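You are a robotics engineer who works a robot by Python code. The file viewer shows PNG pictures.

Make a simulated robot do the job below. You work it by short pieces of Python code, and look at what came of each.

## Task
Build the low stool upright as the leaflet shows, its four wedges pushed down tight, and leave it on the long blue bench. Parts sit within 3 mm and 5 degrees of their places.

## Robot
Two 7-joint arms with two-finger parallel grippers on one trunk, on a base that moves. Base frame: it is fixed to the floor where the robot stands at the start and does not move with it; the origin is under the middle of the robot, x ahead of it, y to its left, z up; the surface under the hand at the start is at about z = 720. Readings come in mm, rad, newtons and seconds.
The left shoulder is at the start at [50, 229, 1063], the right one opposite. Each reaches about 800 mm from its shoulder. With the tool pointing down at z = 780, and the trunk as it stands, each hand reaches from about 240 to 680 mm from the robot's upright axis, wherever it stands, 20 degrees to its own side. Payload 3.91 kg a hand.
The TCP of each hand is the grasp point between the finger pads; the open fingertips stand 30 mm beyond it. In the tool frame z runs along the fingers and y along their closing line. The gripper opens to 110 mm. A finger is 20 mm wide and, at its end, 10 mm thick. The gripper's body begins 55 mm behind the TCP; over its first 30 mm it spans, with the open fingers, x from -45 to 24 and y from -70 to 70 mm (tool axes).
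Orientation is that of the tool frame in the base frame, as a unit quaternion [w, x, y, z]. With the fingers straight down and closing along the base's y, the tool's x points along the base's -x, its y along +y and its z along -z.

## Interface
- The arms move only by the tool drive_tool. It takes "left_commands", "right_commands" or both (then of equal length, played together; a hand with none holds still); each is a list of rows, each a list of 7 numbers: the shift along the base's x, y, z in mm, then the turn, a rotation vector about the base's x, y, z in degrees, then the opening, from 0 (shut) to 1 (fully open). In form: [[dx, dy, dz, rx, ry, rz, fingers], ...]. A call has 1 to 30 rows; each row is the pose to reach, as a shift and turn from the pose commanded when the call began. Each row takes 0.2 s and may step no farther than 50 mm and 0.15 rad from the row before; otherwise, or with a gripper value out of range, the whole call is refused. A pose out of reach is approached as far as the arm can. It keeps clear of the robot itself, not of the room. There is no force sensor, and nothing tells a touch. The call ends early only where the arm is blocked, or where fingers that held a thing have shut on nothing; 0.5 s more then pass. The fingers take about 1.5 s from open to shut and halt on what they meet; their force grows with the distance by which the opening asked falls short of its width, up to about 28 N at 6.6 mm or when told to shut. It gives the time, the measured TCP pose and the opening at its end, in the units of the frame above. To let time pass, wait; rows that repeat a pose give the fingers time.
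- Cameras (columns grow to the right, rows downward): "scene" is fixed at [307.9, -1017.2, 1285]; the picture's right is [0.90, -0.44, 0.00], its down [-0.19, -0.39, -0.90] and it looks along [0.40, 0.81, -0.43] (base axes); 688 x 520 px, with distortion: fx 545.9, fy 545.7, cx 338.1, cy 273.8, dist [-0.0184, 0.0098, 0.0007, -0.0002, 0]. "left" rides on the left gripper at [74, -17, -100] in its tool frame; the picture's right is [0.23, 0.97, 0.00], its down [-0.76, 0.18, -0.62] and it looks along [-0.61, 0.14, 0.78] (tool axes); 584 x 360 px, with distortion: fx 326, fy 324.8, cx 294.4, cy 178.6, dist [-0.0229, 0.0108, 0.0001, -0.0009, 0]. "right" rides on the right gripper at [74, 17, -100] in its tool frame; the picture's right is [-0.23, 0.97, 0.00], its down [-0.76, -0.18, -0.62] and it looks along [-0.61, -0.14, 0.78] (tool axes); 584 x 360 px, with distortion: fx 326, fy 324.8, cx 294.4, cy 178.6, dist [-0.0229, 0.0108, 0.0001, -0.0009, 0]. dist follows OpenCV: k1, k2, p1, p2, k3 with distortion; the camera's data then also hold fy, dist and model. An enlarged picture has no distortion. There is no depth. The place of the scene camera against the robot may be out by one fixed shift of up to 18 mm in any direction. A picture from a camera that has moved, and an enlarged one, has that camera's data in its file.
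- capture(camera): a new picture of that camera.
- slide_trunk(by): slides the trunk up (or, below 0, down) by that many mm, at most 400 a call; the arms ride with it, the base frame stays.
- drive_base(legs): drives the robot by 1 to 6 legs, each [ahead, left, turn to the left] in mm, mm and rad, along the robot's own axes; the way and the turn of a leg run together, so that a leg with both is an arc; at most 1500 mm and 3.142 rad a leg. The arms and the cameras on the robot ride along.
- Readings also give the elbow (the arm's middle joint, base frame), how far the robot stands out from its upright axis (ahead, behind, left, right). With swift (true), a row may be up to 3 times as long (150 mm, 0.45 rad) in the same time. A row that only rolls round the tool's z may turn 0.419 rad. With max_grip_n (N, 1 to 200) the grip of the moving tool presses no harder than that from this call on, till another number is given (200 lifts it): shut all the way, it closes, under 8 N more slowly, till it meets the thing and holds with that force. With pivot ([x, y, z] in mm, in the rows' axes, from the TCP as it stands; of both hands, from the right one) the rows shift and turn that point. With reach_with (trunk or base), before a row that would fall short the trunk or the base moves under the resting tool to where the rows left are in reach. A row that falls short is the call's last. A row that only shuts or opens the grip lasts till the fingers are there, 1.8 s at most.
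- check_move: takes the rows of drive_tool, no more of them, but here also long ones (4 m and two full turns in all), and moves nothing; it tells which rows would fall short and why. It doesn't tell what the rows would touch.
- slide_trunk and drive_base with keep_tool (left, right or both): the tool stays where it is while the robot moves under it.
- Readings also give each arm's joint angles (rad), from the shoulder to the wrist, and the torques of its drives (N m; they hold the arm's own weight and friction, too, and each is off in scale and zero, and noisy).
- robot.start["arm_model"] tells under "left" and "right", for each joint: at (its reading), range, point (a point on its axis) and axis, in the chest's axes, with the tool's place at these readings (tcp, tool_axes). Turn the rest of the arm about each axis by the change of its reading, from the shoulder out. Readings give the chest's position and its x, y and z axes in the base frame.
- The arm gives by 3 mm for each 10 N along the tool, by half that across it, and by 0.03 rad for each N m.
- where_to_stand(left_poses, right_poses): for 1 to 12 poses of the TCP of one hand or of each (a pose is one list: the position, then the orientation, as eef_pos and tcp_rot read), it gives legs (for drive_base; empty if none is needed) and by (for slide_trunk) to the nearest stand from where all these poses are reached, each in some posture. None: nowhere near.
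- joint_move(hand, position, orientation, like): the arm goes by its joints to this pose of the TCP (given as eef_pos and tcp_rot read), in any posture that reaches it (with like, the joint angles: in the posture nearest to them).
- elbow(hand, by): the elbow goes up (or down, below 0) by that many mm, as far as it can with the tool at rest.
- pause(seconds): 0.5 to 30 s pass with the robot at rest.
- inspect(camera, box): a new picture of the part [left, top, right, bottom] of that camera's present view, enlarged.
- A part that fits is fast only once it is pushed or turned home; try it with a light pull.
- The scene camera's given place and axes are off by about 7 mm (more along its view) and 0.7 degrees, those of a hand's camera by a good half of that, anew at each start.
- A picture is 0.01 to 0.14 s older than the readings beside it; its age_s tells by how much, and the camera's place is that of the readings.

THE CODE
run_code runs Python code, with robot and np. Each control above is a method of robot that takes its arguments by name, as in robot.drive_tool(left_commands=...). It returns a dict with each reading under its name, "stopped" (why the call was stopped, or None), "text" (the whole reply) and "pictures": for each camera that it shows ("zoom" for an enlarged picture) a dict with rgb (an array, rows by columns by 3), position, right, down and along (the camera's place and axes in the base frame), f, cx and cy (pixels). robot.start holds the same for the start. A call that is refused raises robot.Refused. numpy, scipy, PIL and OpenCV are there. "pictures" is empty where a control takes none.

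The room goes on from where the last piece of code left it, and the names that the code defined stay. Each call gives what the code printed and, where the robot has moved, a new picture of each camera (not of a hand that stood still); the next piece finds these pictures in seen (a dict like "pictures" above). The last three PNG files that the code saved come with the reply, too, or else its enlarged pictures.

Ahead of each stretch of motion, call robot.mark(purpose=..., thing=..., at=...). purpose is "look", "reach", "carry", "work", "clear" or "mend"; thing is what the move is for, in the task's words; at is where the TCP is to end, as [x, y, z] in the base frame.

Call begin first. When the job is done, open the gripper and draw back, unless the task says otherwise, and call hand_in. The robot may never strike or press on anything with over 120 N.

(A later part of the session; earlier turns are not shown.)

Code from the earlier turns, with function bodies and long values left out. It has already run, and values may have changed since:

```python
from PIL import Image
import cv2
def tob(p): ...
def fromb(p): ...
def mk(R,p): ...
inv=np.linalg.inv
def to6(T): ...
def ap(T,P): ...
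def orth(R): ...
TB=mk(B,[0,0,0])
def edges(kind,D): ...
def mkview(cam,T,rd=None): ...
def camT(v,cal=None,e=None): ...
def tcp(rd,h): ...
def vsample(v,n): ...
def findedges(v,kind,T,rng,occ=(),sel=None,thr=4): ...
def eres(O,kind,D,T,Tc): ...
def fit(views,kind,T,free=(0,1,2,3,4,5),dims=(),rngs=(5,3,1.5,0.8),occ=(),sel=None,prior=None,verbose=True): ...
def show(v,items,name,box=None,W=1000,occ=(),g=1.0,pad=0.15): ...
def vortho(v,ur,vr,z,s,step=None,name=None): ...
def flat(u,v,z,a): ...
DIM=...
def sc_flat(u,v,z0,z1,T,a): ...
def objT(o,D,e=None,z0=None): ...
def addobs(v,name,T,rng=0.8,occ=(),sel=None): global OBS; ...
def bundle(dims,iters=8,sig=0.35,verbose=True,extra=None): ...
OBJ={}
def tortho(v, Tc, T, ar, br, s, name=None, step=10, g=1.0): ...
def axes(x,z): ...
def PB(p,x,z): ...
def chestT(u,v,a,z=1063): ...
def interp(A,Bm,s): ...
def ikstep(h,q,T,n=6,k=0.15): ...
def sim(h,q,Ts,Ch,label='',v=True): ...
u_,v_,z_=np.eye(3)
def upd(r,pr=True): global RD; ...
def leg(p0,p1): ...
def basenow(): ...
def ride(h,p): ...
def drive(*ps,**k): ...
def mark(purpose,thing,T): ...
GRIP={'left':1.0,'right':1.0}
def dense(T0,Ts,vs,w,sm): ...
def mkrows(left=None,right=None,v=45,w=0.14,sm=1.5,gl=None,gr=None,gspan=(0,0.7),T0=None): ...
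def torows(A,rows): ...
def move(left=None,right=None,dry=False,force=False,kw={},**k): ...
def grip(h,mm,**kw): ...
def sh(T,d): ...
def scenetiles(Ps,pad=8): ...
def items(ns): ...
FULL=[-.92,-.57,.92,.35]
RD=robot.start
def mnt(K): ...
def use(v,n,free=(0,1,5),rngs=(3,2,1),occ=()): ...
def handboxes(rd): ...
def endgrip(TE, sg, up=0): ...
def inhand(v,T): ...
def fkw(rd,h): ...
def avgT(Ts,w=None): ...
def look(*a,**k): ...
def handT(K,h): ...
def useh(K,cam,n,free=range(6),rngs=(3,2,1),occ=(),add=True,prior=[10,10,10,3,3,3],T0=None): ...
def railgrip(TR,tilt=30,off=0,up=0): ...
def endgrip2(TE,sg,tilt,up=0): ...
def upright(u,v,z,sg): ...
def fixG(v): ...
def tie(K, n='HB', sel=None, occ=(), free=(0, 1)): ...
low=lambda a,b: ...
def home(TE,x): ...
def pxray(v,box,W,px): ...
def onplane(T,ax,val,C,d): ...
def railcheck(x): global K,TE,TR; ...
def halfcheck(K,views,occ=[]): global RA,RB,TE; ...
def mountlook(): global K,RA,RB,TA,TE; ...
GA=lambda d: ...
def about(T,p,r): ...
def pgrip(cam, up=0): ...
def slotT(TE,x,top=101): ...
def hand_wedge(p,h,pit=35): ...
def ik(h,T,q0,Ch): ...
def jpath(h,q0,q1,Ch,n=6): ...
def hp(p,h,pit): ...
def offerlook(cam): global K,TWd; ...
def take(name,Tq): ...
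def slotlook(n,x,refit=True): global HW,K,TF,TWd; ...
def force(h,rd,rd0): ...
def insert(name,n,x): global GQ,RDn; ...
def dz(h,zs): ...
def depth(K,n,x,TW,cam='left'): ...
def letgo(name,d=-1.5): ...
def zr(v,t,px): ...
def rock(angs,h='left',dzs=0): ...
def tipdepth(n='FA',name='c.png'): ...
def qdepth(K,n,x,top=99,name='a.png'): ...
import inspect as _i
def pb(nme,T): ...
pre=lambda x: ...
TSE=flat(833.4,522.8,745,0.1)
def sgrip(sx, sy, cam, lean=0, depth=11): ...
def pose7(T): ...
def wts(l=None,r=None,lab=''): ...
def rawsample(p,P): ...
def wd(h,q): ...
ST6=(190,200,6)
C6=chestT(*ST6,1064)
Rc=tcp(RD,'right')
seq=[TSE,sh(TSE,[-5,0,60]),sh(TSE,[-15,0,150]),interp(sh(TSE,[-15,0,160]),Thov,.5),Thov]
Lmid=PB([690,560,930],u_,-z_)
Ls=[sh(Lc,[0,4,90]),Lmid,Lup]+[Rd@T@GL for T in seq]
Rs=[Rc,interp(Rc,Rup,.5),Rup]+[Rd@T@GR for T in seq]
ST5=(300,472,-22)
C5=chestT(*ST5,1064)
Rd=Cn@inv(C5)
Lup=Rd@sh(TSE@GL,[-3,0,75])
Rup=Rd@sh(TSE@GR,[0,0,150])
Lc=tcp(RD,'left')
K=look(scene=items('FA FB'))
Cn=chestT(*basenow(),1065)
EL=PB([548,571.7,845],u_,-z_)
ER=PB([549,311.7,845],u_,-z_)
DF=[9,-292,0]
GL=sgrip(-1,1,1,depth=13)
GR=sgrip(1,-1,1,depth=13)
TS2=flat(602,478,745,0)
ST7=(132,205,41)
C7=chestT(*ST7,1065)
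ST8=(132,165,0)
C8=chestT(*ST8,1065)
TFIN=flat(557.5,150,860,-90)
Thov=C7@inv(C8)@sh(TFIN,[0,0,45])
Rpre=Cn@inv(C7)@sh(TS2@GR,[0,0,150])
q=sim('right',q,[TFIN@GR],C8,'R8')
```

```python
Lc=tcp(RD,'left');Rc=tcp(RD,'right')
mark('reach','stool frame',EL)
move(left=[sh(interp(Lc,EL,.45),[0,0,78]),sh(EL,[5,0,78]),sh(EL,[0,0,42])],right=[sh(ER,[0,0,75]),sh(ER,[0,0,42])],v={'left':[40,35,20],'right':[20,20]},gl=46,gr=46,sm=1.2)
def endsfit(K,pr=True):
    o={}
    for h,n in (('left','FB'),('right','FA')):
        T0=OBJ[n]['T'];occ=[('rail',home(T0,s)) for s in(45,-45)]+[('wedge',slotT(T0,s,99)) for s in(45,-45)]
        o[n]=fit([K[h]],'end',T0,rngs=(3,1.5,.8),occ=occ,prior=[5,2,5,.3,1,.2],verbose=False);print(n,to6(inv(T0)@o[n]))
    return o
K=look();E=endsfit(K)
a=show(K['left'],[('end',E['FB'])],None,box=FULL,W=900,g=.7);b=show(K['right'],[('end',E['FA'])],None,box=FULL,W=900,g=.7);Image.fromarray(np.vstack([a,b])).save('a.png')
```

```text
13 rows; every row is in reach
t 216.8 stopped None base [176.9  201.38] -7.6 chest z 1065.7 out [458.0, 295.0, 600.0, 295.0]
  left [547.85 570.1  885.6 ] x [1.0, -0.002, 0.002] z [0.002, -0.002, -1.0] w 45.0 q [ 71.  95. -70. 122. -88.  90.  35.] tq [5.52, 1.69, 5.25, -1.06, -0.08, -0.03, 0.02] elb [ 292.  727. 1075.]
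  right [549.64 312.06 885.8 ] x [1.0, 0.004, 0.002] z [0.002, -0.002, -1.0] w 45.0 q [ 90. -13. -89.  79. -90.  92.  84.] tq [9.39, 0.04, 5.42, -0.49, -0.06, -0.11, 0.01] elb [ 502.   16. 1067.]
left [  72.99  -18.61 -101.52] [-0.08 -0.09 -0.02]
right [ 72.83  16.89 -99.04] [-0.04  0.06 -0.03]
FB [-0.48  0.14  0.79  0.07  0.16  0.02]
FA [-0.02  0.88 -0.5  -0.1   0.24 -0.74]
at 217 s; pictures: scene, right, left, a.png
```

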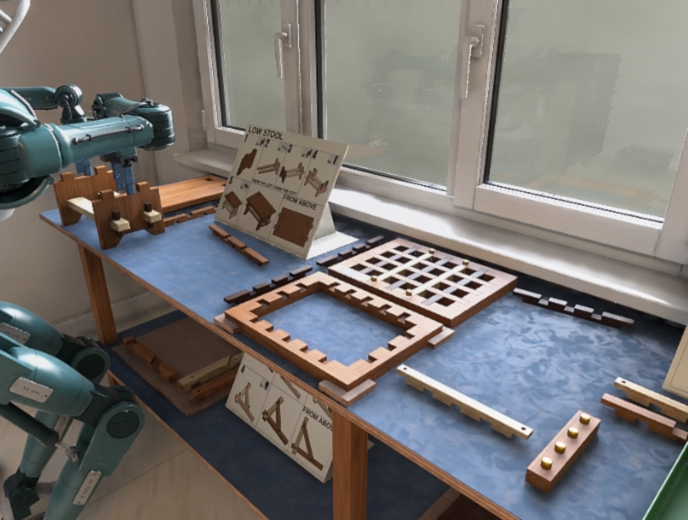

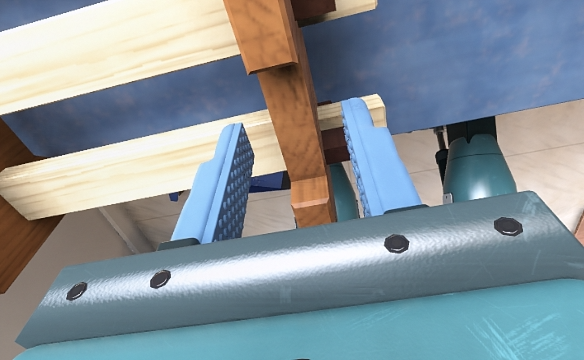

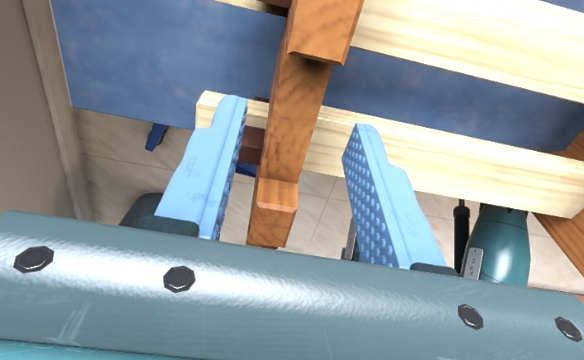

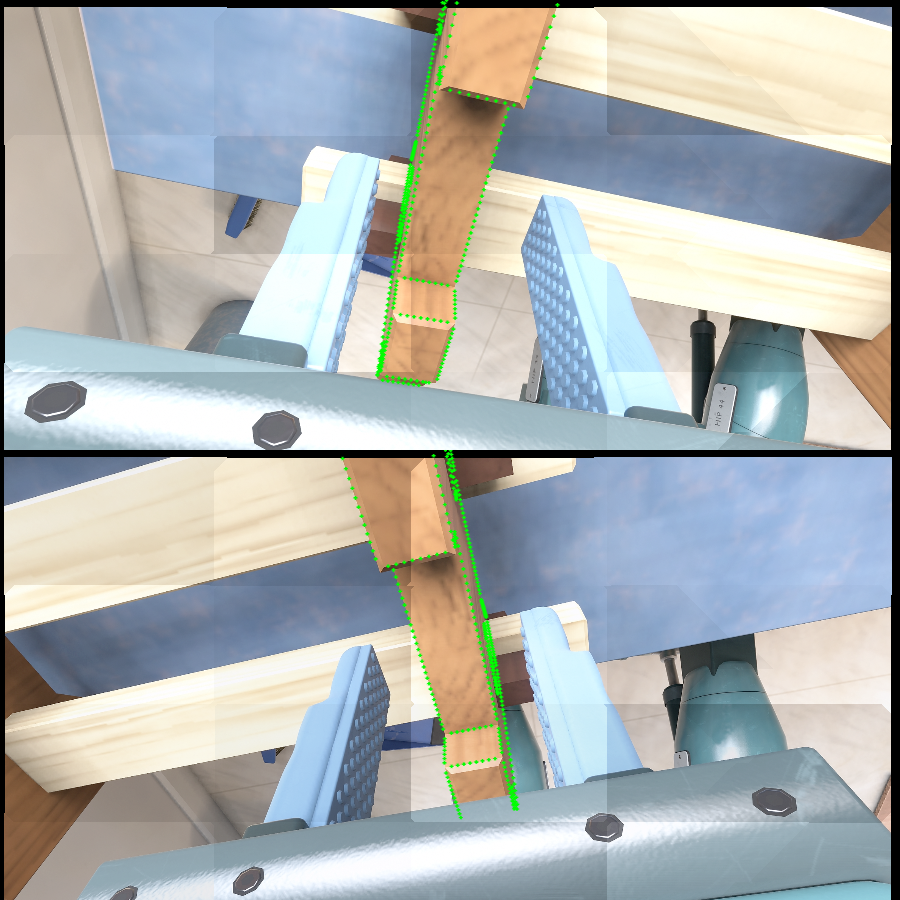

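```python
def tgt(h,T):
    # where the hand must go so that it stands at T as its own camera sees it
    return tcp(RD,h)@inhand(K[h],T)
TL=tgt('left',PB(tob(ap(E['FB'],[0,125,0])),[1,.005,0],-z_));TR=tgt('right',PB(tob(ap(E['FA'],[0,125,0])),[1,.005,0],-z_))
pb('TL',TL);pb('TR',TR)
move(left=[TL],right=[TR],v=16,sm=1.2)
K=look();E=endsfit(K)
off=[ap(inhand(K[h],E[n]),[0,115,0]) for h,n in (('left','FB'),('right','FA'))];print(off)
def grip2(mm,**kw):
    GRIP['left']=GRIP['right']=mm/110
    return upd(robot.drive_tool(left_commands=[[0,0,0,0,0,0,mm/110]],right_commands=[[0,0,0,0,0,0,mm/110]],**kw))
RD0=RD
if abs(off[0][1]-off[1][1])<1.6 and abs(off[0][1])<2: grip2(0)
```

```text
TL [548.18 571.96 843.88] x [1. 0. 0.] z [ 0. -0. -1.]
TR [550.49 312.5  845.81] x [1. 0. 0.] z [ 0.  0. -1.]
4 rows; every row is in reach
t 218.0 stopped None base [176.99 201.35] -7.6 chest z 1065.7 out [460.0, 295.0, 600.0, 295.0]
  left [548.09 574.77 843.2 ] x [1.0, 0.008, -0.002] z [-0.002, -0.002, -1.0] w 45.0 q [ 66.  94. -74. 121. -92.  83.  35.] tq [5.83, 3.07, 5.05, -0.83, -0.06, -0.02, -0.08] elb [ 291.  726. 1071.]
  right [550.22 313.44 845.4 ] x [1.0, 0.006, -0.006] z [-0.006, 0.003, -1.0] w 45.0 q [ 87. -13. -92.  78. -93.  88.  84.] tq [9.87, -0.32, 5.66, 0.06, -0.09, -0.08, -0.04] elb [ 503.   15. 1045.]
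left [ 73.82 -16.42 -99.7 ] [ 0.01 -0.08  0.19]
right [  73.05   18.86 -100.17] [0.06 0.05 0.12]
FB [-0.01 -0.18  1.24  0.05  0.16  0.37]
FA [ 0.13  0.09 -0.36 -0.17  0.29 -0.  ]
[array([-0.1 ,  1.46,  8.98]), array([-1.41,  0.25, 10.89])]
t 219.0 stopped None base [176.99 201.35] -7.6 chest z 1065.7 out [460.0, 295.0, 600.0, 295.0]
  left [548.46 574.01 845.  ] x [1.0, 0.008, -0.0] z [-0.0, -0.002, -1.0] w 19.8 q [ 66.  94. -74. 121. -92.  83.  35.] tq [5.61, 3.26, 5.5, -1.73, -0.66, 0.43, 0.0] elb [ 291.  726. 1071.]
  right [550.07 313.92 845.6 ] x [1.0, 0.006, -0.006] z [-0.006, 0.003, -1.0] w 19.6 q [ 87. -13. -92.  78. -93.  88.  84.] tq [9.84, 0.47, 5.26, -0.3, -0.04, 0.16, 0.01] elb [ 503.   15. 1045.]
at 219 s; pictures: scene, right, left, 2007_zoom.png, 2008_zoom.png, 2009_zoom.png
```

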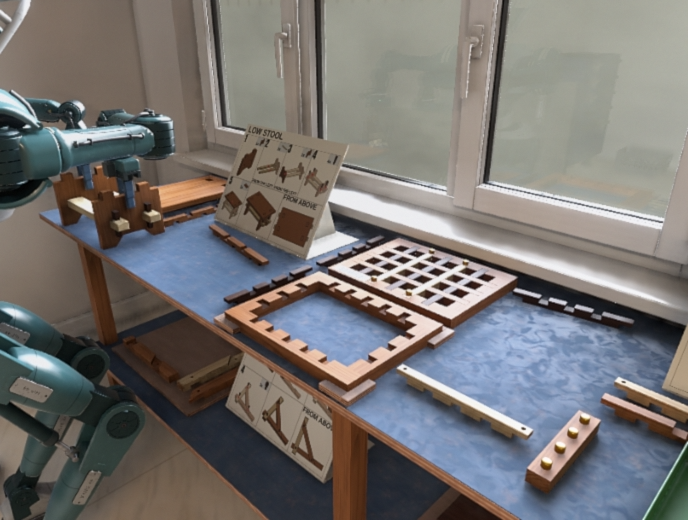

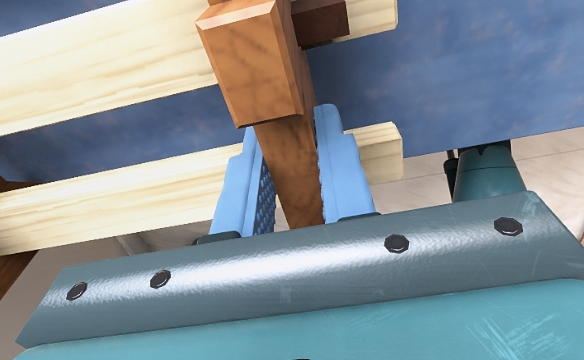

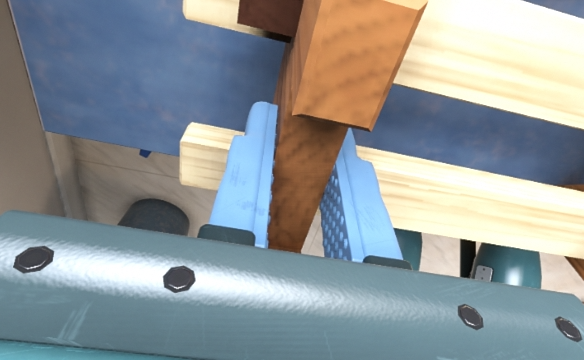

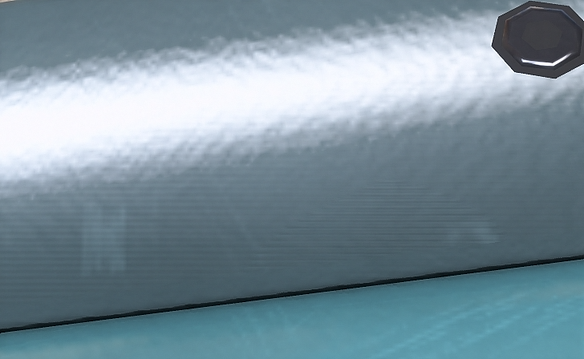

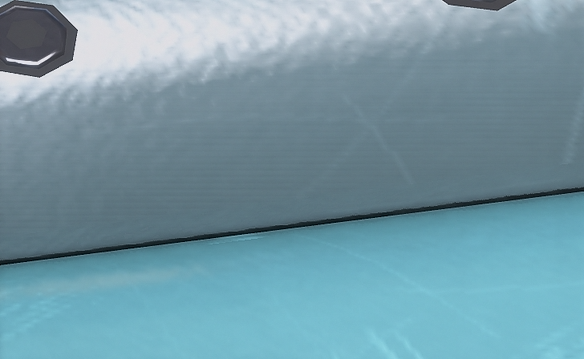

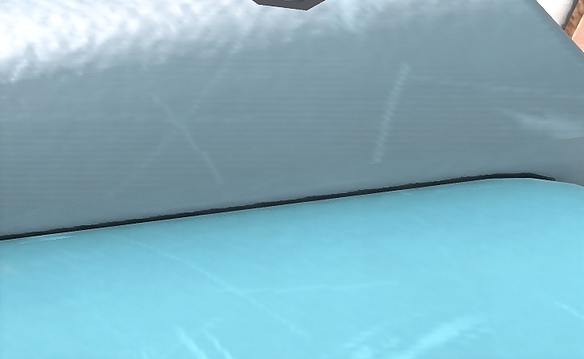

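```python
Lc=tcp(RD,'left');Rc=tcp(RD,'right');RDg=RD
W=[[0,0,10],[0,0,40],[1,-30,48],[9,-270,42],[9,-292,22],[9,-292,6],[9,-292,0]]
mark('carry','stool frame',sh(Lc,W[-1]))
kwf=dict(v=[8,18,25,32,22,12,5],sm=1.4)
o=mkrows(left=[sh(Lc,w) for w in W],right=[sh(Rc,w) for w in W],**kwf)[0]
print(np.array([[*tob(a[0][:3,3]-Lc[:3,3]),np.linalg.norm(a[0][:3,3]-Lc[:3,3]-b[0][:3,3]+Rc[:3,3])] for a,b in zip(o['left'][1],o['right'][1])]).T)
move(left=[sh(Lc,w) for w in W],right=[sh(Rc,w) for w in W],**kwf)
K=look(scene=[('end',sh(OBJ[n]['T'],DF)) for n in('FA','FB')])
for n in('FA','FB'): OBJ[n]['T']=sh(OBJ[n]['T'],DF)
E=endsfit(K)
def framefit(K,name='a.png'):
    o={}
    for n,m in(('FA','FB'),('FB','FA')):
        T0=OBJ[n]['T'];occ=[('rail',home(T0,s)) for s in(45,-45)]+[('end',OBJ[m]['T'])]
        o[n]=fit([K['scene']],'end',T0,rngs=(3,1.5,.8),occ=occ,prior=[5,5,.7,.3,.5,1],verbose=False);print('scene',n,to6(inv(T0)@o[n]))
    show(K['scene'],[('end',o['FA']),('end',o['FB'])],name,W=1000,g=.7);return o
framefit(K);
```

```text
[[  -0.     -0.     -0.      0.22    0.93    1.87    2.88    3.89    4.84    5.85    6.85    7.86    8.74    9.      9.      9.      9.      9.  ]
 [  -0.     -0.     -0.     -6.56  -27.92  -56.23  -86.42 -116.62 -145.23 -175.43 -205.63 -235.83 -264.13 -282.88 -291.41 -292.   -292.   -292.  ]
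 [   2.71   11.37   26.32   40.02   46.35   47.34   46.59   45.83   45.12   44.36   43.61   42.85   40.51   30.23   17.65    7.41    1.7     0.  ]
 [   0.      0.      0.      0.      0.      0.      0.      0.      0.      0.      0.      0.      0.      0.      0.      0.      0.      0.  ]]
18 rows; every row is in reach
t 222.9 stopped None base [176.99 201.35] -7.6 chest z 1065.3 out [507.0, 295.0, 482.0, 467.0]
  left [556.98 280.23 845.1 ] x [1.0, 0.01, -0.002] z [-0.002, 0.0, -1.0] w 19.8 q [  74.   41.  -78.  121. -100.   97.   86.] tq [14.12, 0.99, 6.07, 0.0, -0.04, 0.81, -0.13] elb [ 516.  578. 1002.]
  right [559.22  20.13 845.9 ] x [1.0, 0.008, -0.008] z [-0.008, -0.001, -1.0] w 19.6 q [ 85.  39. -90. 113. -94.  89.  66.] tq [10.82, 0.92, 5.98, -0.85, -0.32, 0.32, -0.01] elb [ 423. -245. 1044.]
left [ 74.91 -16.96 -98.04] [-0.03 -0.09  0.14]
right [  73.74   18.34 -101.3 ] [-0.05 -0.08 -0.06]
FB [-0.11  0.83  0.49  0.02 -0.01  0.45]
FA [ 0.31  0.53  0.11 -0.02  0.17 -0.  ]
scene FA [ 1.31  0.35 -1.08  0.13  0.08 -0.05]
scene FB [ 0.01  0.81  0.08 -0.01  0.07  0.04]
at 223 s; pictures: scene, right, left, a.png
```

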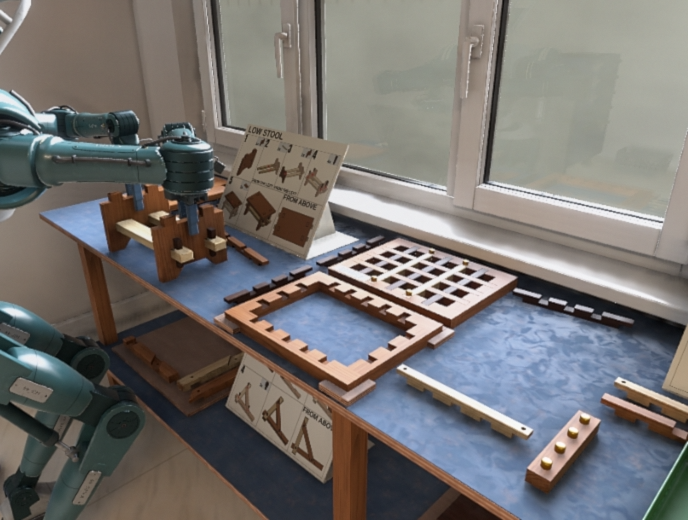

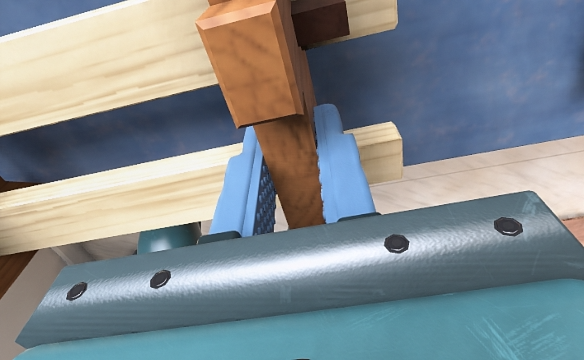

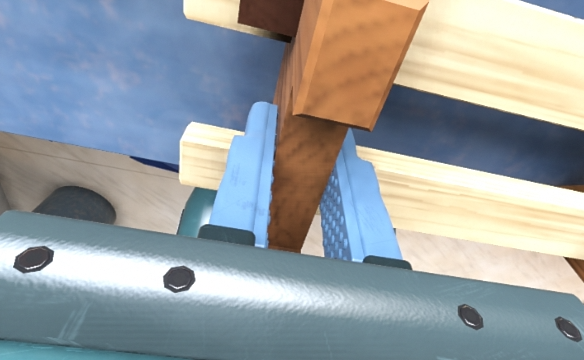

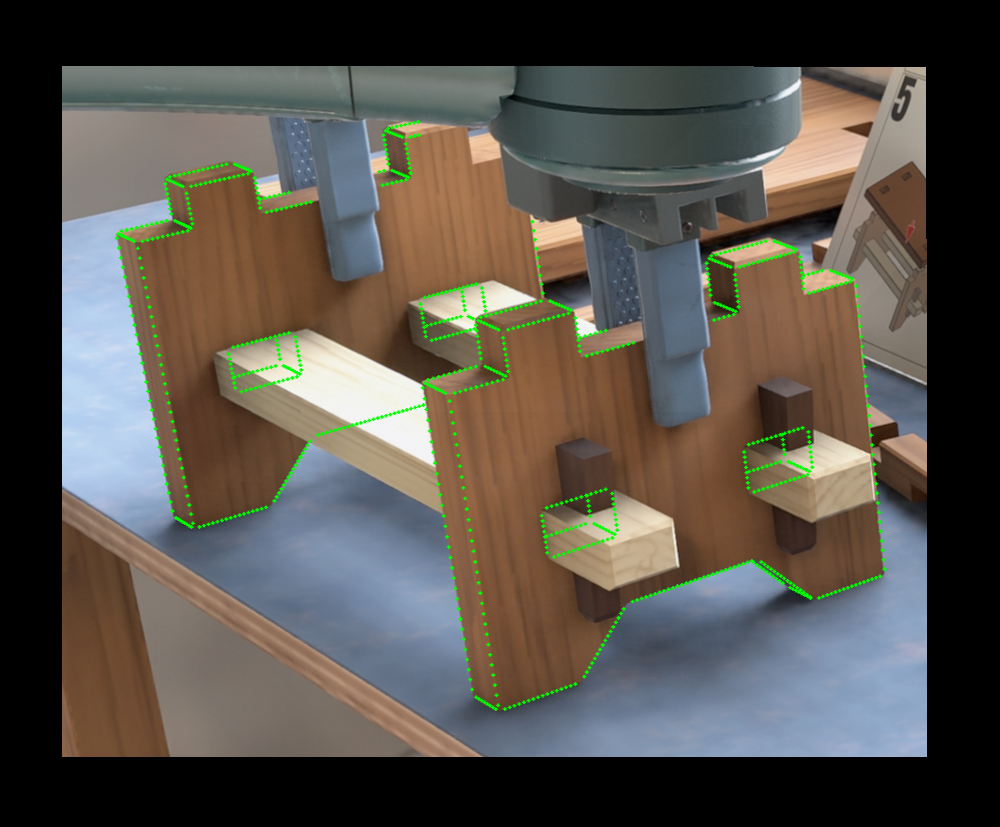

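```python
mark('clear','stool frame',sh(tcp(RD,'left'),[0,0,70]))
rw=[[0,0,-.8,0,0,0,0],[0,0,-.8,0,0,0,39.5/110]];upd(robot.drive_tool(left_commands=rw,right_commands=rw));GRIP['left']=GRIP['right']=39.5/110
TSE=flat(833.1,522.3,745,0.15)
Lc=tcp(RD,'left');Rc=tcp(RD,'right')
Rpre=Cn@inv(C7)@sh(TS2@GR,[-45,-15,150])
mark('reach','seat',TSE@GL)
move(left=[sh(Lc,[0,0,40]),sh(Lc,[0,8,72]),sh(interp(Lc,TSE@GL,.3),[0,0,92]),sh(TSE@GL,[0,0,70]),sh(TSE@GL,[0,0,30])],right=[sh(Rc,[0,0,40]),sh(Rc,[0,0,78]),Rpre],v={'left':[22,30,40,40,18],'right':[22,30,35]},sm=1.2)
K=look(scene=items('FA FB'));framefit(K,'b.png')
TS=fit([K['left']],'seat',TSE,rngs=(3,2,1),prior=[5,5,2,.3,.3,1])
show(K['left'],[('seat',TS)],'a.png',box=FULL,W=1300,g=.8);
```

```text
t 223.6 stopped None base [176.99 201.35] -7.6 chest z 1065.5 out [506.0, 295.0, 482.0, 467.0]
  left [557.08 281.15 843.6 ] x [1.0, 0.01, -0.002] z [-0.002, 0.0, -1.0] w 39.9 q [  74.   41.  -78.  121. -100.   97.   86.] tq [12.41, 0.29, 5.03, 0.34, -0.02, -0.04, -0.06] elb [ 516.  576. 1000.]
  right [559.09  20.07 845.8 ] x [1.0, 0.006, -0.006] z [-0.006, 0.003, -1.0] w 39.9 q [ 85.  39. -90. 113. -94.  89.  66.] tq [9.26, -0.16, 5.26, -0.36, 0.02, -0.13, -0.02] elb [ 418. -244. 1044.]
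18 rows; every row is in reach
t 227.6 stopped None base [176.99 201.35] -7.6 chest z 1062.6 out [663.0, 295.0, 575.0, 444.0]
  left [677.6 572.8 802.9] x [0.001, 1.0, -0.002] z [-0.003, -0.002, -1.0] w 39.9 q [ 70.  71. -77.  91. -96.  84. 117.] tq [11.45, 1.99, 5.7, -0.49, -0.15, -0.03, 0.04] elb [ 403.  689. 1028.]
  right [716.46 -95.46 921.9 ] x [0.75, 0.661, 0.001] z [-0.0, 0.002, -1.0] w 39.9 q [ 92.  33. -84.  68. -91.  97. -13.] tq [12.55, 0.65, 4.99, 0.16, -0.07, -0.21, -0.02] elb [ 444. -221. 1078.]
left [ 74.41 -17.82 -99.12] [ 0.09 -0.14  0.12]
right [ 73.68  17.62 -99.76] [ 0.02 -0.09  0.06]
scene FA [ 0.58  0.34 -0.07  0.22  0.26  0.03]
scene FB [-0.46 -0.7   2.34 -0.05  0.31  0.07]
seat [('left', 129, 0.13)] b [833.56 520.83 749.73  -1.22  -2.03   0.01] {}
at 228 s; pictures: scene, right, left, b.png, a.png
```

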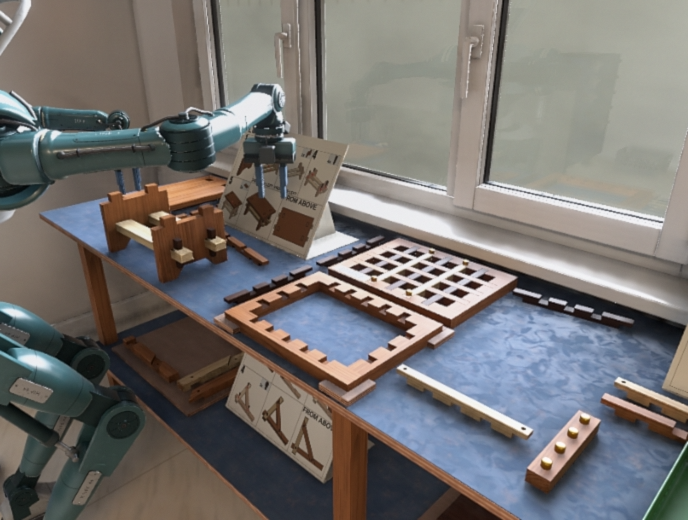

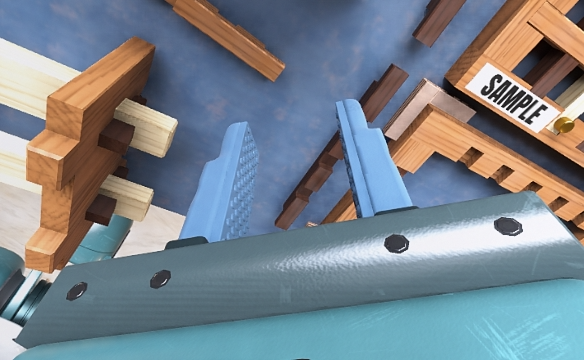

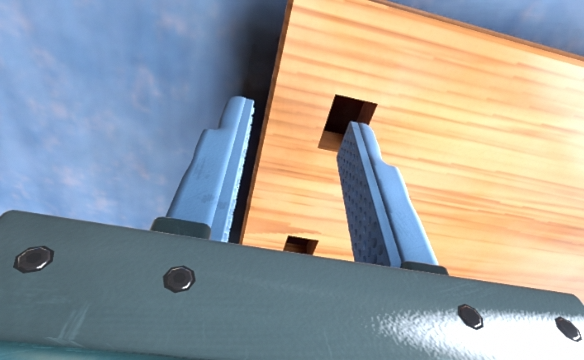

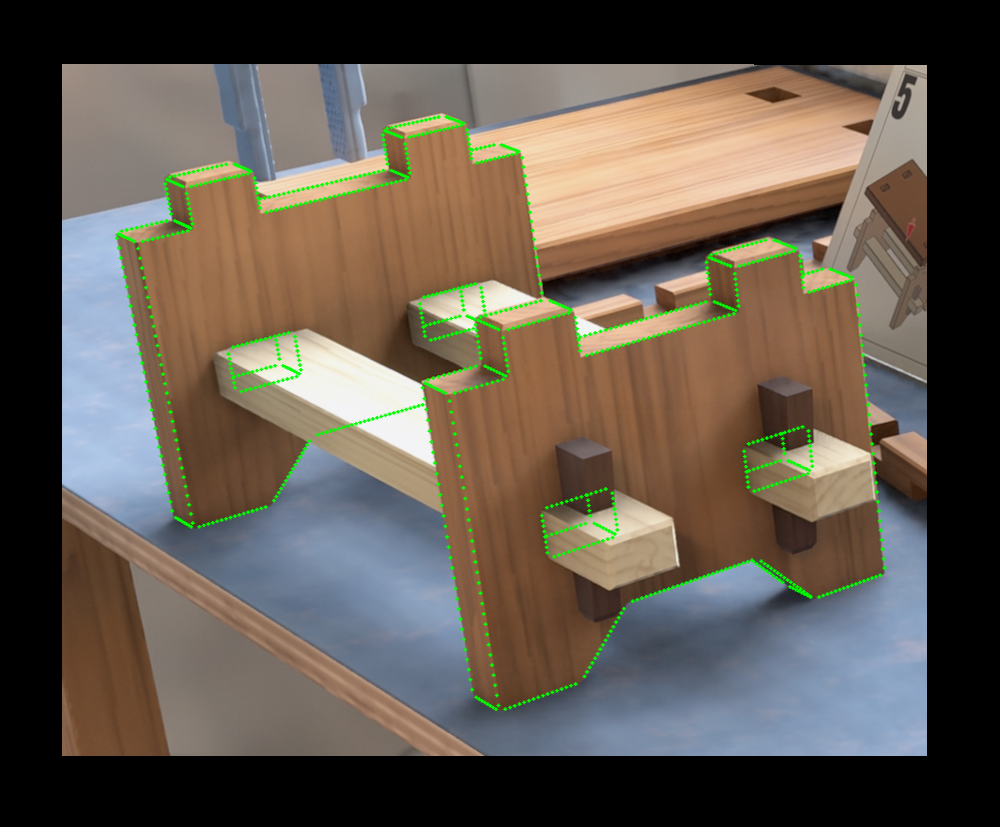

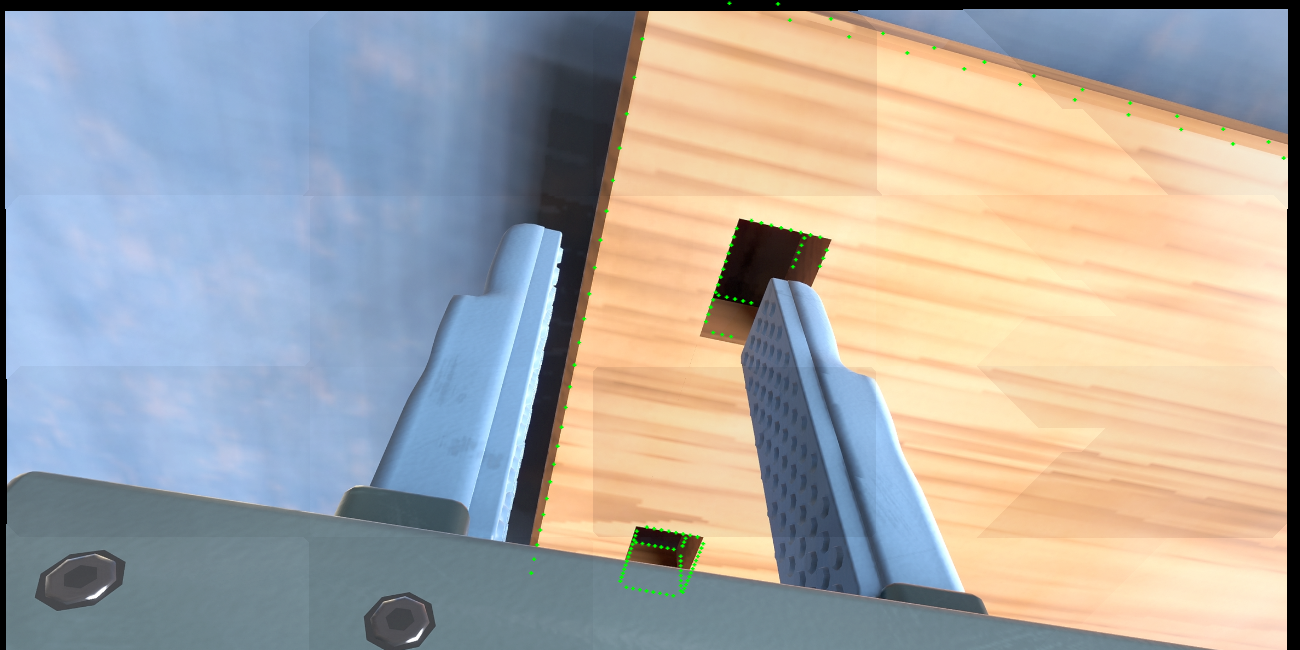

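```python
Khov=K;v=K['left']
P=TSE@mk(np.diag([1,-1,-1.]),[0,0,10])
tortho(v,camT(v),P,(-180,-100),(-110,60),7,'a.png',step=10,g=1.0)
def prof(v,P,ar,br,ax,n=4,s=20):
    p=tortho(v,camT(v),P,ar,br,s,step=None).astype(float).mean(0 if ax==0 else 1);p=cv2.GaussianBlur(p,(1,0),0.01,sigmaY=3);g=np.linalg.norm(np.gradient(p,axis=0),axis=1)
    pk=[i for i in range(1,len(g)-1) if g[i]>g[i-1] and g[i]>=g[i+1]];pk=sorted(sorted(pk,key=lambda i:-g[i])[:n]);o=(ar if ax==0 else br)[0]
    return [(round(o+i/s,2),round(g[i],1)) for i in pk]
print(prof(v,P,(-175,-115),(-63,-55),0));print(prof(v,P,(-175,-115),(37,42),0));print(prof(v,P,(-139,-133),(-103,45),1,6));print(prof(v,P,(-90,-70),(-110,-95),1))
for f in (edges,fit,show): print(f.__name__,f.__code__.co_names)
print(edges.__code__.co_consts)
```

```text
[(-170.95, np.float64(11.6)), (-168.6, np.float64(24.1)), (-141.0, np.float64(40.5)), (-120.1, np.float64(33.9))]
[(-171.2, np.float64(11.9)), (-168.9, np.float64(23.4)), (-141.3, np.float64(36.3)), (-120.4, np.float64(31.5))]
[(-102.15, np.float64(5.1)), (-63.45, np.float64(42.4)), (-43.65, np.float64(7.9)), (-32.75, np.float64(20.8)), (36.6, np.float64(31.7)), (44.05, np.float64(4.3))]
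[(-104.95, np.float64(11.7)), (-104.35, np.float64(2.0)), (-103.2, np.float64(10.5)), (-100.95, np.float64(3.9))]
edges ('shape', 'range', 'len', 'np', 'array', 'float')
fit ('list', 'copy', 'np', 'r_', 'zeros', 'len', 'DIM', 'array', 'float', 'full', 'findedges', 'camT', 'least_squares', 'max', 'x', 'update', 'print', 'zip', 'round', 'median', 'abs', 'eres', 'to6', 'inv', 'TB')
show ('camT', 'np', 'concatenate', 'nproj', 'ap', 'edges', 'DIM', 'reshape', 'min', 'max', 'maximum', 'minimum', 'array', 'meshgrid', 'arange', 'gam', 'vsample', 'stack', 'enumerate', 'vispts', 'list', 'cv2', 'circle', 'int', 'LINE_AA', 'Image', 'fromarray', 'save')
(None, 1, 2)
at 228 s; pictures: a.png
```

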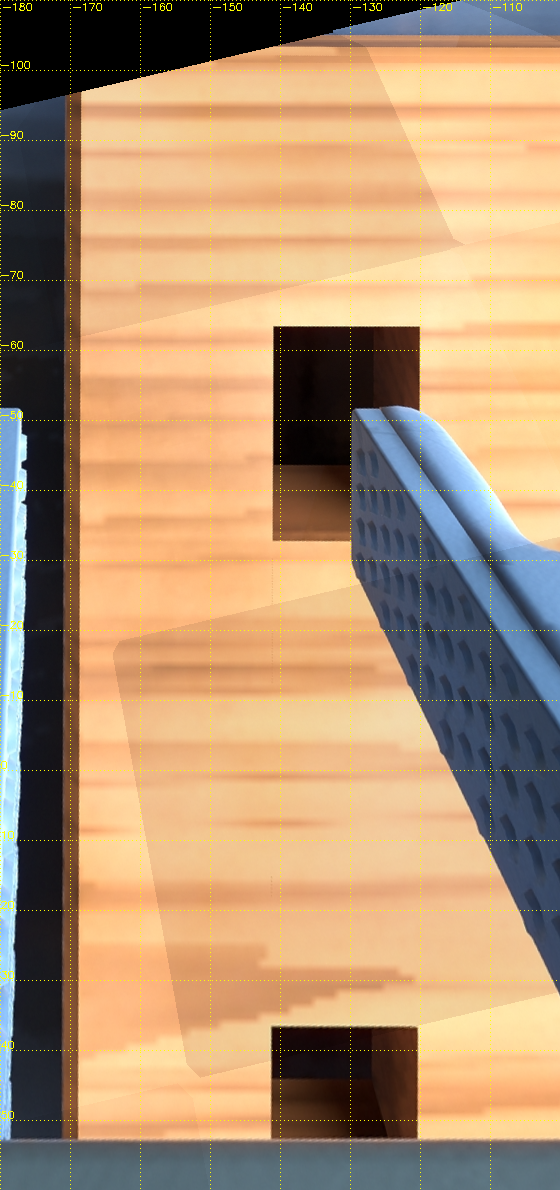

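```python
DIM.update(s_L=170,s_w=105,s_x1=119.6,s_x2=140.4,s_y1=34.6,s_y2=65.4,s_T=20)
if 'edges0' not in globals(): edges0=edges
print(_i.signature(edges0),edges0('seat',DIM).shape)
def edges(kind,*a,**k):
    E_=edges0(kind,*a,**k)
    if kind!='seat': return E_
    E_=E_[np.abs(E_[:,:,0]).max(1)<150];o=[]
    for L,w,z in ((168,103,10),(170,105,8),(170,105,-8)):
        for s in(1,-1): o+=[[[s*L,-101,z],[s*L,101,z]]]+[[[a_,s*w,z],[a_+83,s*w,z]] for a_ in(-166,-83,0,83)]
    return np.concatenate([E_,np.array(o,float)])
TS=fit([K['left']],'seat',flat(832.6,520.4,745,.15),rngs=(1.2,.8,.5),prior=[5,5,2,.1,.1,1])
show(K['left'],[('seat',TS)],'a.png',box=FULL,W=1300,g=.8);
print(to6(inhand(K['left'],TS)@GL))
```

```text
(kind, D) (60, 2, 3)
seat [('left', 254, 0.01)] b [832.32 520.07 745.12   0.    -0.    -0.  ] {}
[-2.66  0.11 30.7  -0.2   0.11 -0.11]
at 228 s; pictures: a.png
```

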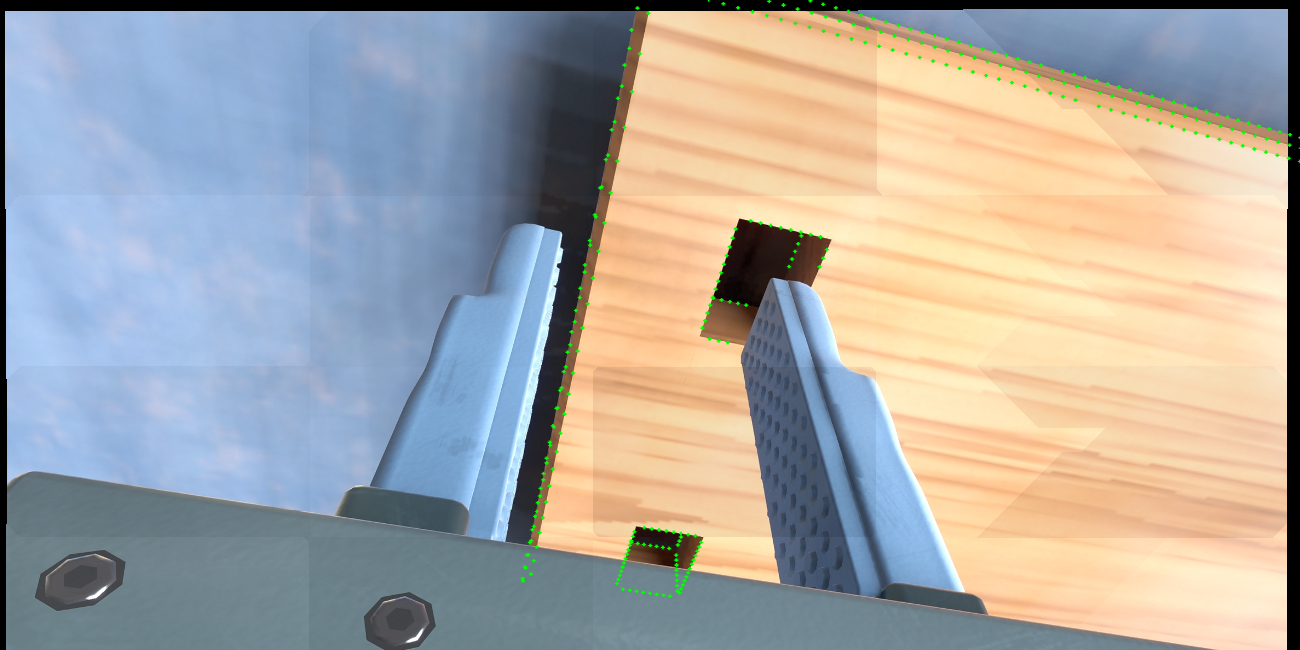

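```python
GL=sgrip(-1,1,1,depth=14);GR=sgrip(1,-1,1,depth=14);TSE=TS.copy()
TL=tgt('left',TS@GL)
move(left=[sh(TL,[0,0,17]),TL],v=[9,9],sm=1.0)
K=look(('left',));TS=fit([K['left']],'seat',TSE,rngs=(1.5,.8,.5),prior=[5,5,2,.1,.1,1]);e=to6(inhand(K['left'],TS)@GL);print(e)
RD0=RD
if abs(e[0])<3 and abs(e[1])<2 and abs(e[2])<1.5: grip('left',0)
K=look(('left',));TS=fit([K['left']],'seat',TS,rngs=(1.5,.8,.5),prior=[5,5,2,.1,.1,1]);print(to6(inhand(K['left'],TS)@GL))
show(K['left'],[('seat',TS)],'a.png',box=FULL,W=1000,g=.8);
```

```text
5 rows; every row is in reach
t 228.9 stopped None base [176.99 201.35] -7.6 chest z 1062.5 out [662.0, 295.0, 573.0, 445.0]
  left [677.64 569.83 770.2 ] x [0.001, 1.0, 0.004] z [0.002, 0.004, -1.0] w 39.9 q [ 67.  70. -78.  90. -98.  79. 117.] tq [11.34, 2.84, 5.95, 0.21, -0.17, -0.1, 0.01] elb [ 405.  686. 1018.]
  right [716.42 -95.55 921.9 ] x [0.752, 0.659, 0.004] z [0.001, 0.004, -1.0] w 39.9 q [ 92.  33. -84.  68. -91.  97. -13.] tq [12.33, 0.0, 5.59, -0.25, -0.01, -0.14, -0.09] elb [ 444. -221. 1078.]
left [ 72.6  -17.91 -99.45] [-0.03 -0.02  0.1 ]
right [ 73.86  17.31 -99.67] [-0.08  0.04  0.11]
seat [('left', 167, 0.02)] b [832.74 520.04 744.53   0.    -0.     0.02] {}
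[ 1.05  0.38 -0.12  0.15 -0.2  -0.1 ]
t 229.7 stopped None base [176.99 201.35] -7.6 chest z 1062.5 out [662.0, 295.0, 573.0, 445.0]
  left [676.75 569.71 770.6 ] x [0.003, 1.0, 0.004] z [0.002, 0.004, -1.0] w 29.3 q [ 67.  70. -78.  90. -98.  80. 117.] tq [11.27, 2.44, 5.99, -0.12, 0.11, 0.05, -0.03] elb [ 405.  686. 1018.]
  right [716.46 -95.46 921.9 ] x [0.752, 0.659, 0.004] z [0.001, 0.004, -1.0] w 39.9 q [ 92.  33. -84.  68. -91.  97. -13.] tq [12.37, -0.4, 5.41, -0.41, -0.01, -0.13, -0.12] elb [ 444. -221. 1078.]
left [ 73.3  -16.9  -99.25] [-0.   -0.1  -0.03]
right [ 73.86  17.31 -99.67] [-0.09  0.05  0.11]
seat [('left', 127, 0.01)] b [831.88 519.4  744.81   0.    -0.    -0.07] {}
[ 0.31  0.06 -0.18  0.08 -0.22 -0.13]
at 230 s; pictures: scene, left, a.png
```

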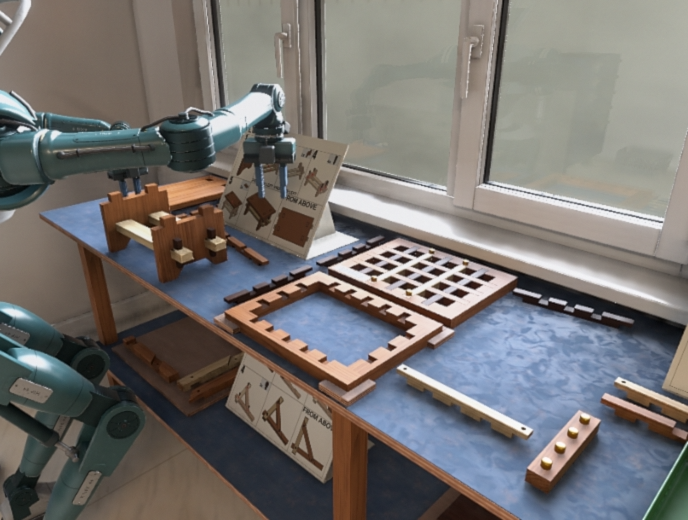

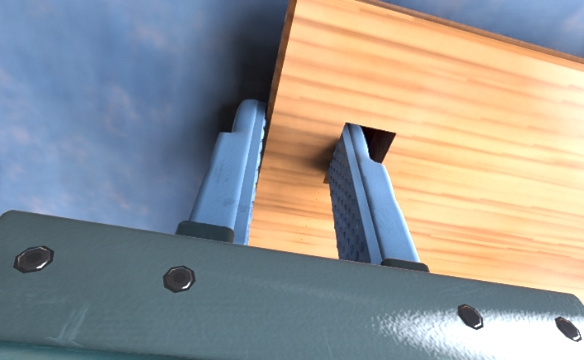

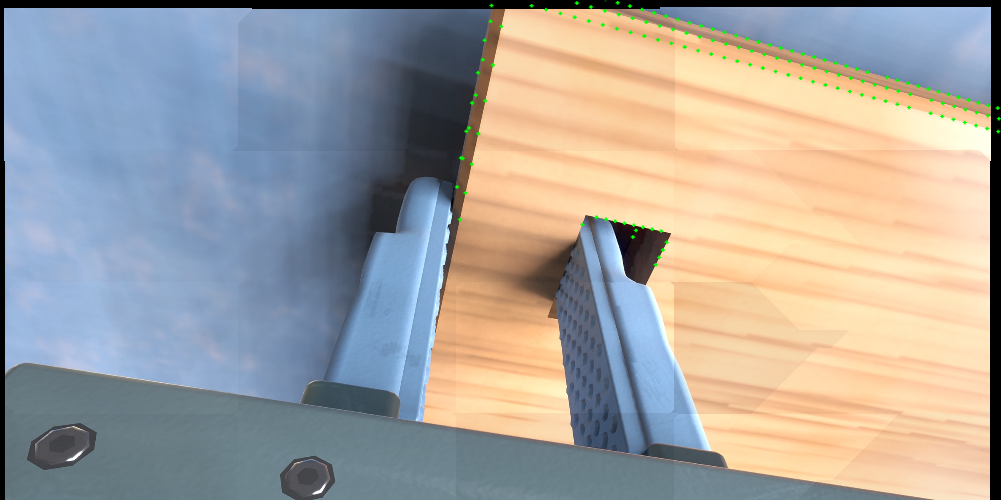

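```python
def under():
    vs=mkview('scene',scenetiles(fromb([[700,449,715],[960,449,760]])),RD)
    P=TB@mk(np.c_[[1,0,0],[0,0,-1],[0,1,0]],[0,449,0]);return tortho(vs,camT(vs),P,(690,980),(-770,-700),4.5,step=20,g=.4)
u0=under();Lc=tcp(RD,'left');Lg0=Lc.copy();RDg=RD;HS=inhand(K['left'],TS)
mark('work','seat',sh(Lc,[-170,-16,3]))
move(left=[sh(Lc,[-8,-.7,2]),sh(Lc,[-40,-4,2.5])],v=[7,12],sm=1.2)
print('F',force('left',RD,RDg))
Image.fromarray(np.vstack([u0,under()])).save('a.png')
K=look(('left',));TS=fit([K['left']],'seat',handT(K,'left')@HS,rngs=(1.5,.8,.5),prior=[5,5,2,.5,.5,1]);print(to6(inhand(K['left'],TS)@GL))
```

```text
6 rows; every row is in reach
t 231.4 stopped None base [176.99 201.35] -7.6 chest z 1062.5 out [663.0, 295.0, 586.0, 444.0]
  left [636.66 564.16 771.9 ] x [-0.009, 1.0, 0.0] z [0.0, 0.0, -1.0] w 29.3 q [ 65.  76. -78. 100. -98.  78. 122.] tq [11.58, 2.68, 6.67, 0.08, 0.18, 0.31, -0.31] elb [ 378.  703. 1029.]
  right [716.62 -95.3  921.9 ] x [0.752, 0.659, 0.001] z [-0.0, 0.002, -1.0] w 39.9 q [ 92.  33. -84.  68. -91.  97. -13.] tq [12.21, -0.07, 5.4, 0.02, -0.03, -0.12, -0.11] elb [ 444. -221. 1078.]
F [-1.31  0.24  2.75]
left [ 74.26 -16.41 -99.7 ] [ 0.2  -0.01  0.09]
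right [ 73.69  17.55 -99.76] [ 0.03 -0.02  0.07]
seat [('left', 133, 0.01)] b [792.83 516.36 746.13  -0.13   0.08   0.68] {}
[ 0.29  0.08 -0.16  0.1  -0.21 -0.17]
at 231 s; pictures: scene, left, a.png
```

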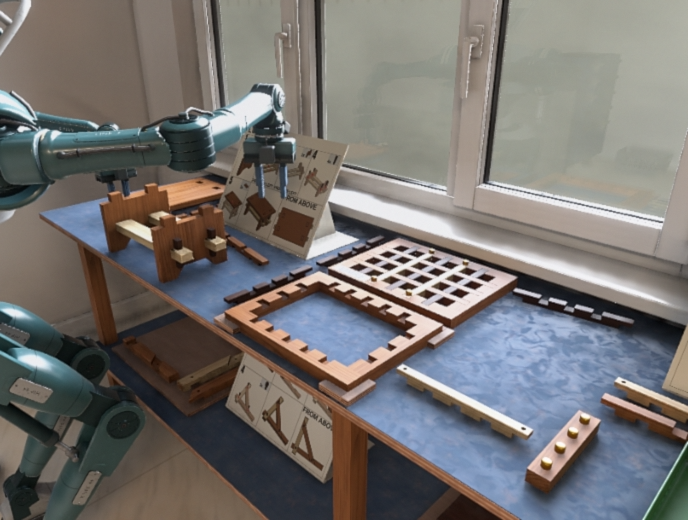

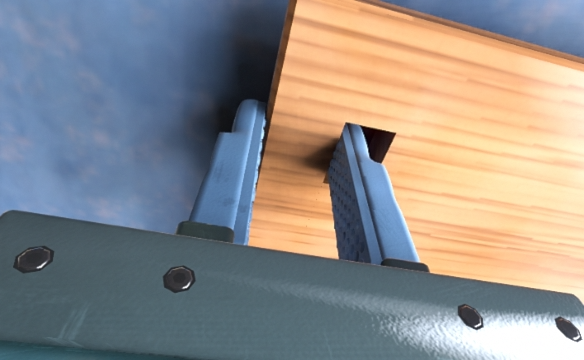

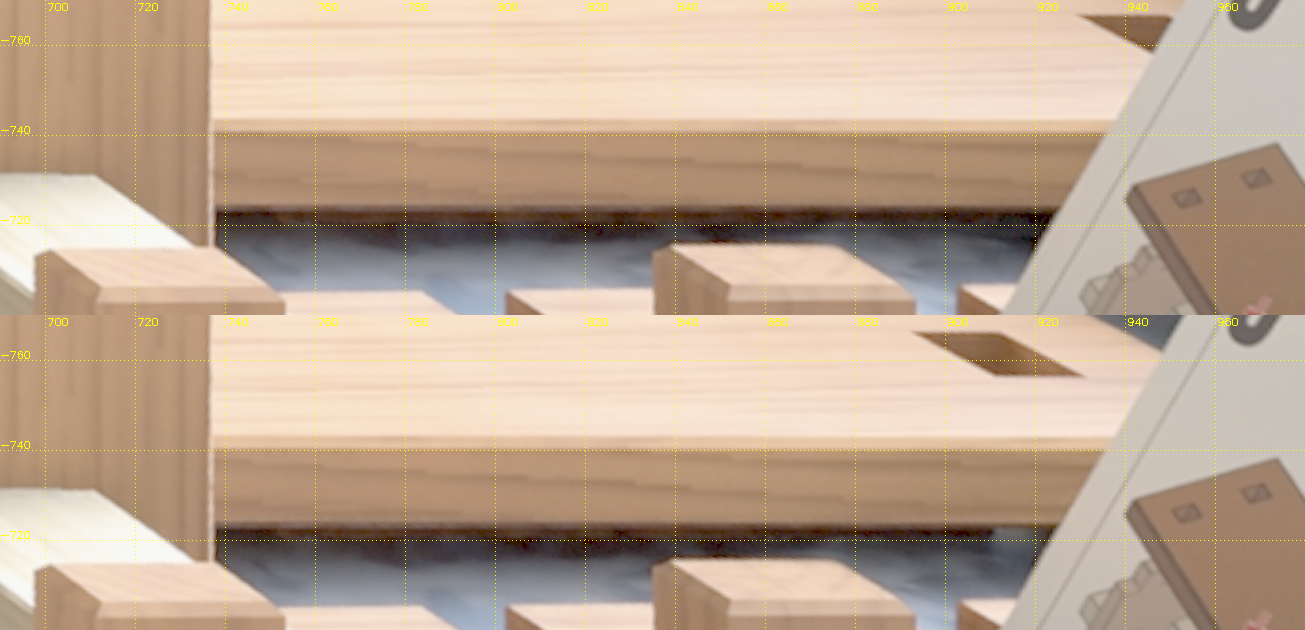

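```python
Lc=tcp(RD,'left')
move(left=[sh(Lc,[-130,-12,1])],v=20,sm=1.4)
print('F',force('left',RD,RDg))
K=look(scene=[('seat',sh(TS,[-130,-12,0])),('seat',TSE)]);TS=fit([K['left']],'seat',handT(K,'left')@HS,rngs=(1.5,.8,.5),prior=[5,5,2,.5,.5,1]);print(to6(inhand(K['left'],TS)@GL))
vortho(K['scene'],(600,1000),(300,700),735,2.5,step=50,name='a.png');
```

```text
8 rows; every row is in reach
t 233.4 stopped None base [176.99 201.35] -7.6 chest z 1062.5 out [663.0, 295.0, 601.0, 444.0]
  left [507.89 552.34 772.1 ] x [-0.007, 1.0, 0.003] z [0.005, 0.004, -1.0] w 29.3 q [  57.   95.  -81.  128. -103.   69.  133.] tq [6.16, 3.42, 5.34, 0.46, 0.31, 0.45, -0.25] elb [ 290.  726. 1072.]
  right [716.62 -95.3  921.8 ] x [0.752, 0.659, 0.001] z [-0.0, 0.002, -1.0] w 39.9 q [ 92.  33. -84.  68. -91.  97. -13.] tq [12.66, 0.02, 5.18, -0.51, 0.03, -0.1, -0.02] elb [ 444. -221. 1078.]
F [-2.82  0.6  -3.9 ]
left [ 75.13 -16.57 -97.82] [-0.02 -0.1  -0.08]
right [ 73.64  17.47 -99.86] [ 0.03 -0.01  0.07]
seat [('left', 127, 0.01)] b [664.   504.64 746.1   -0.01  -0.16   0.63] {}
[ 0.26  0.11  0.01  0.1  -0.18 -0.26]
at 233 s; pictures: scene, left, a.png
```

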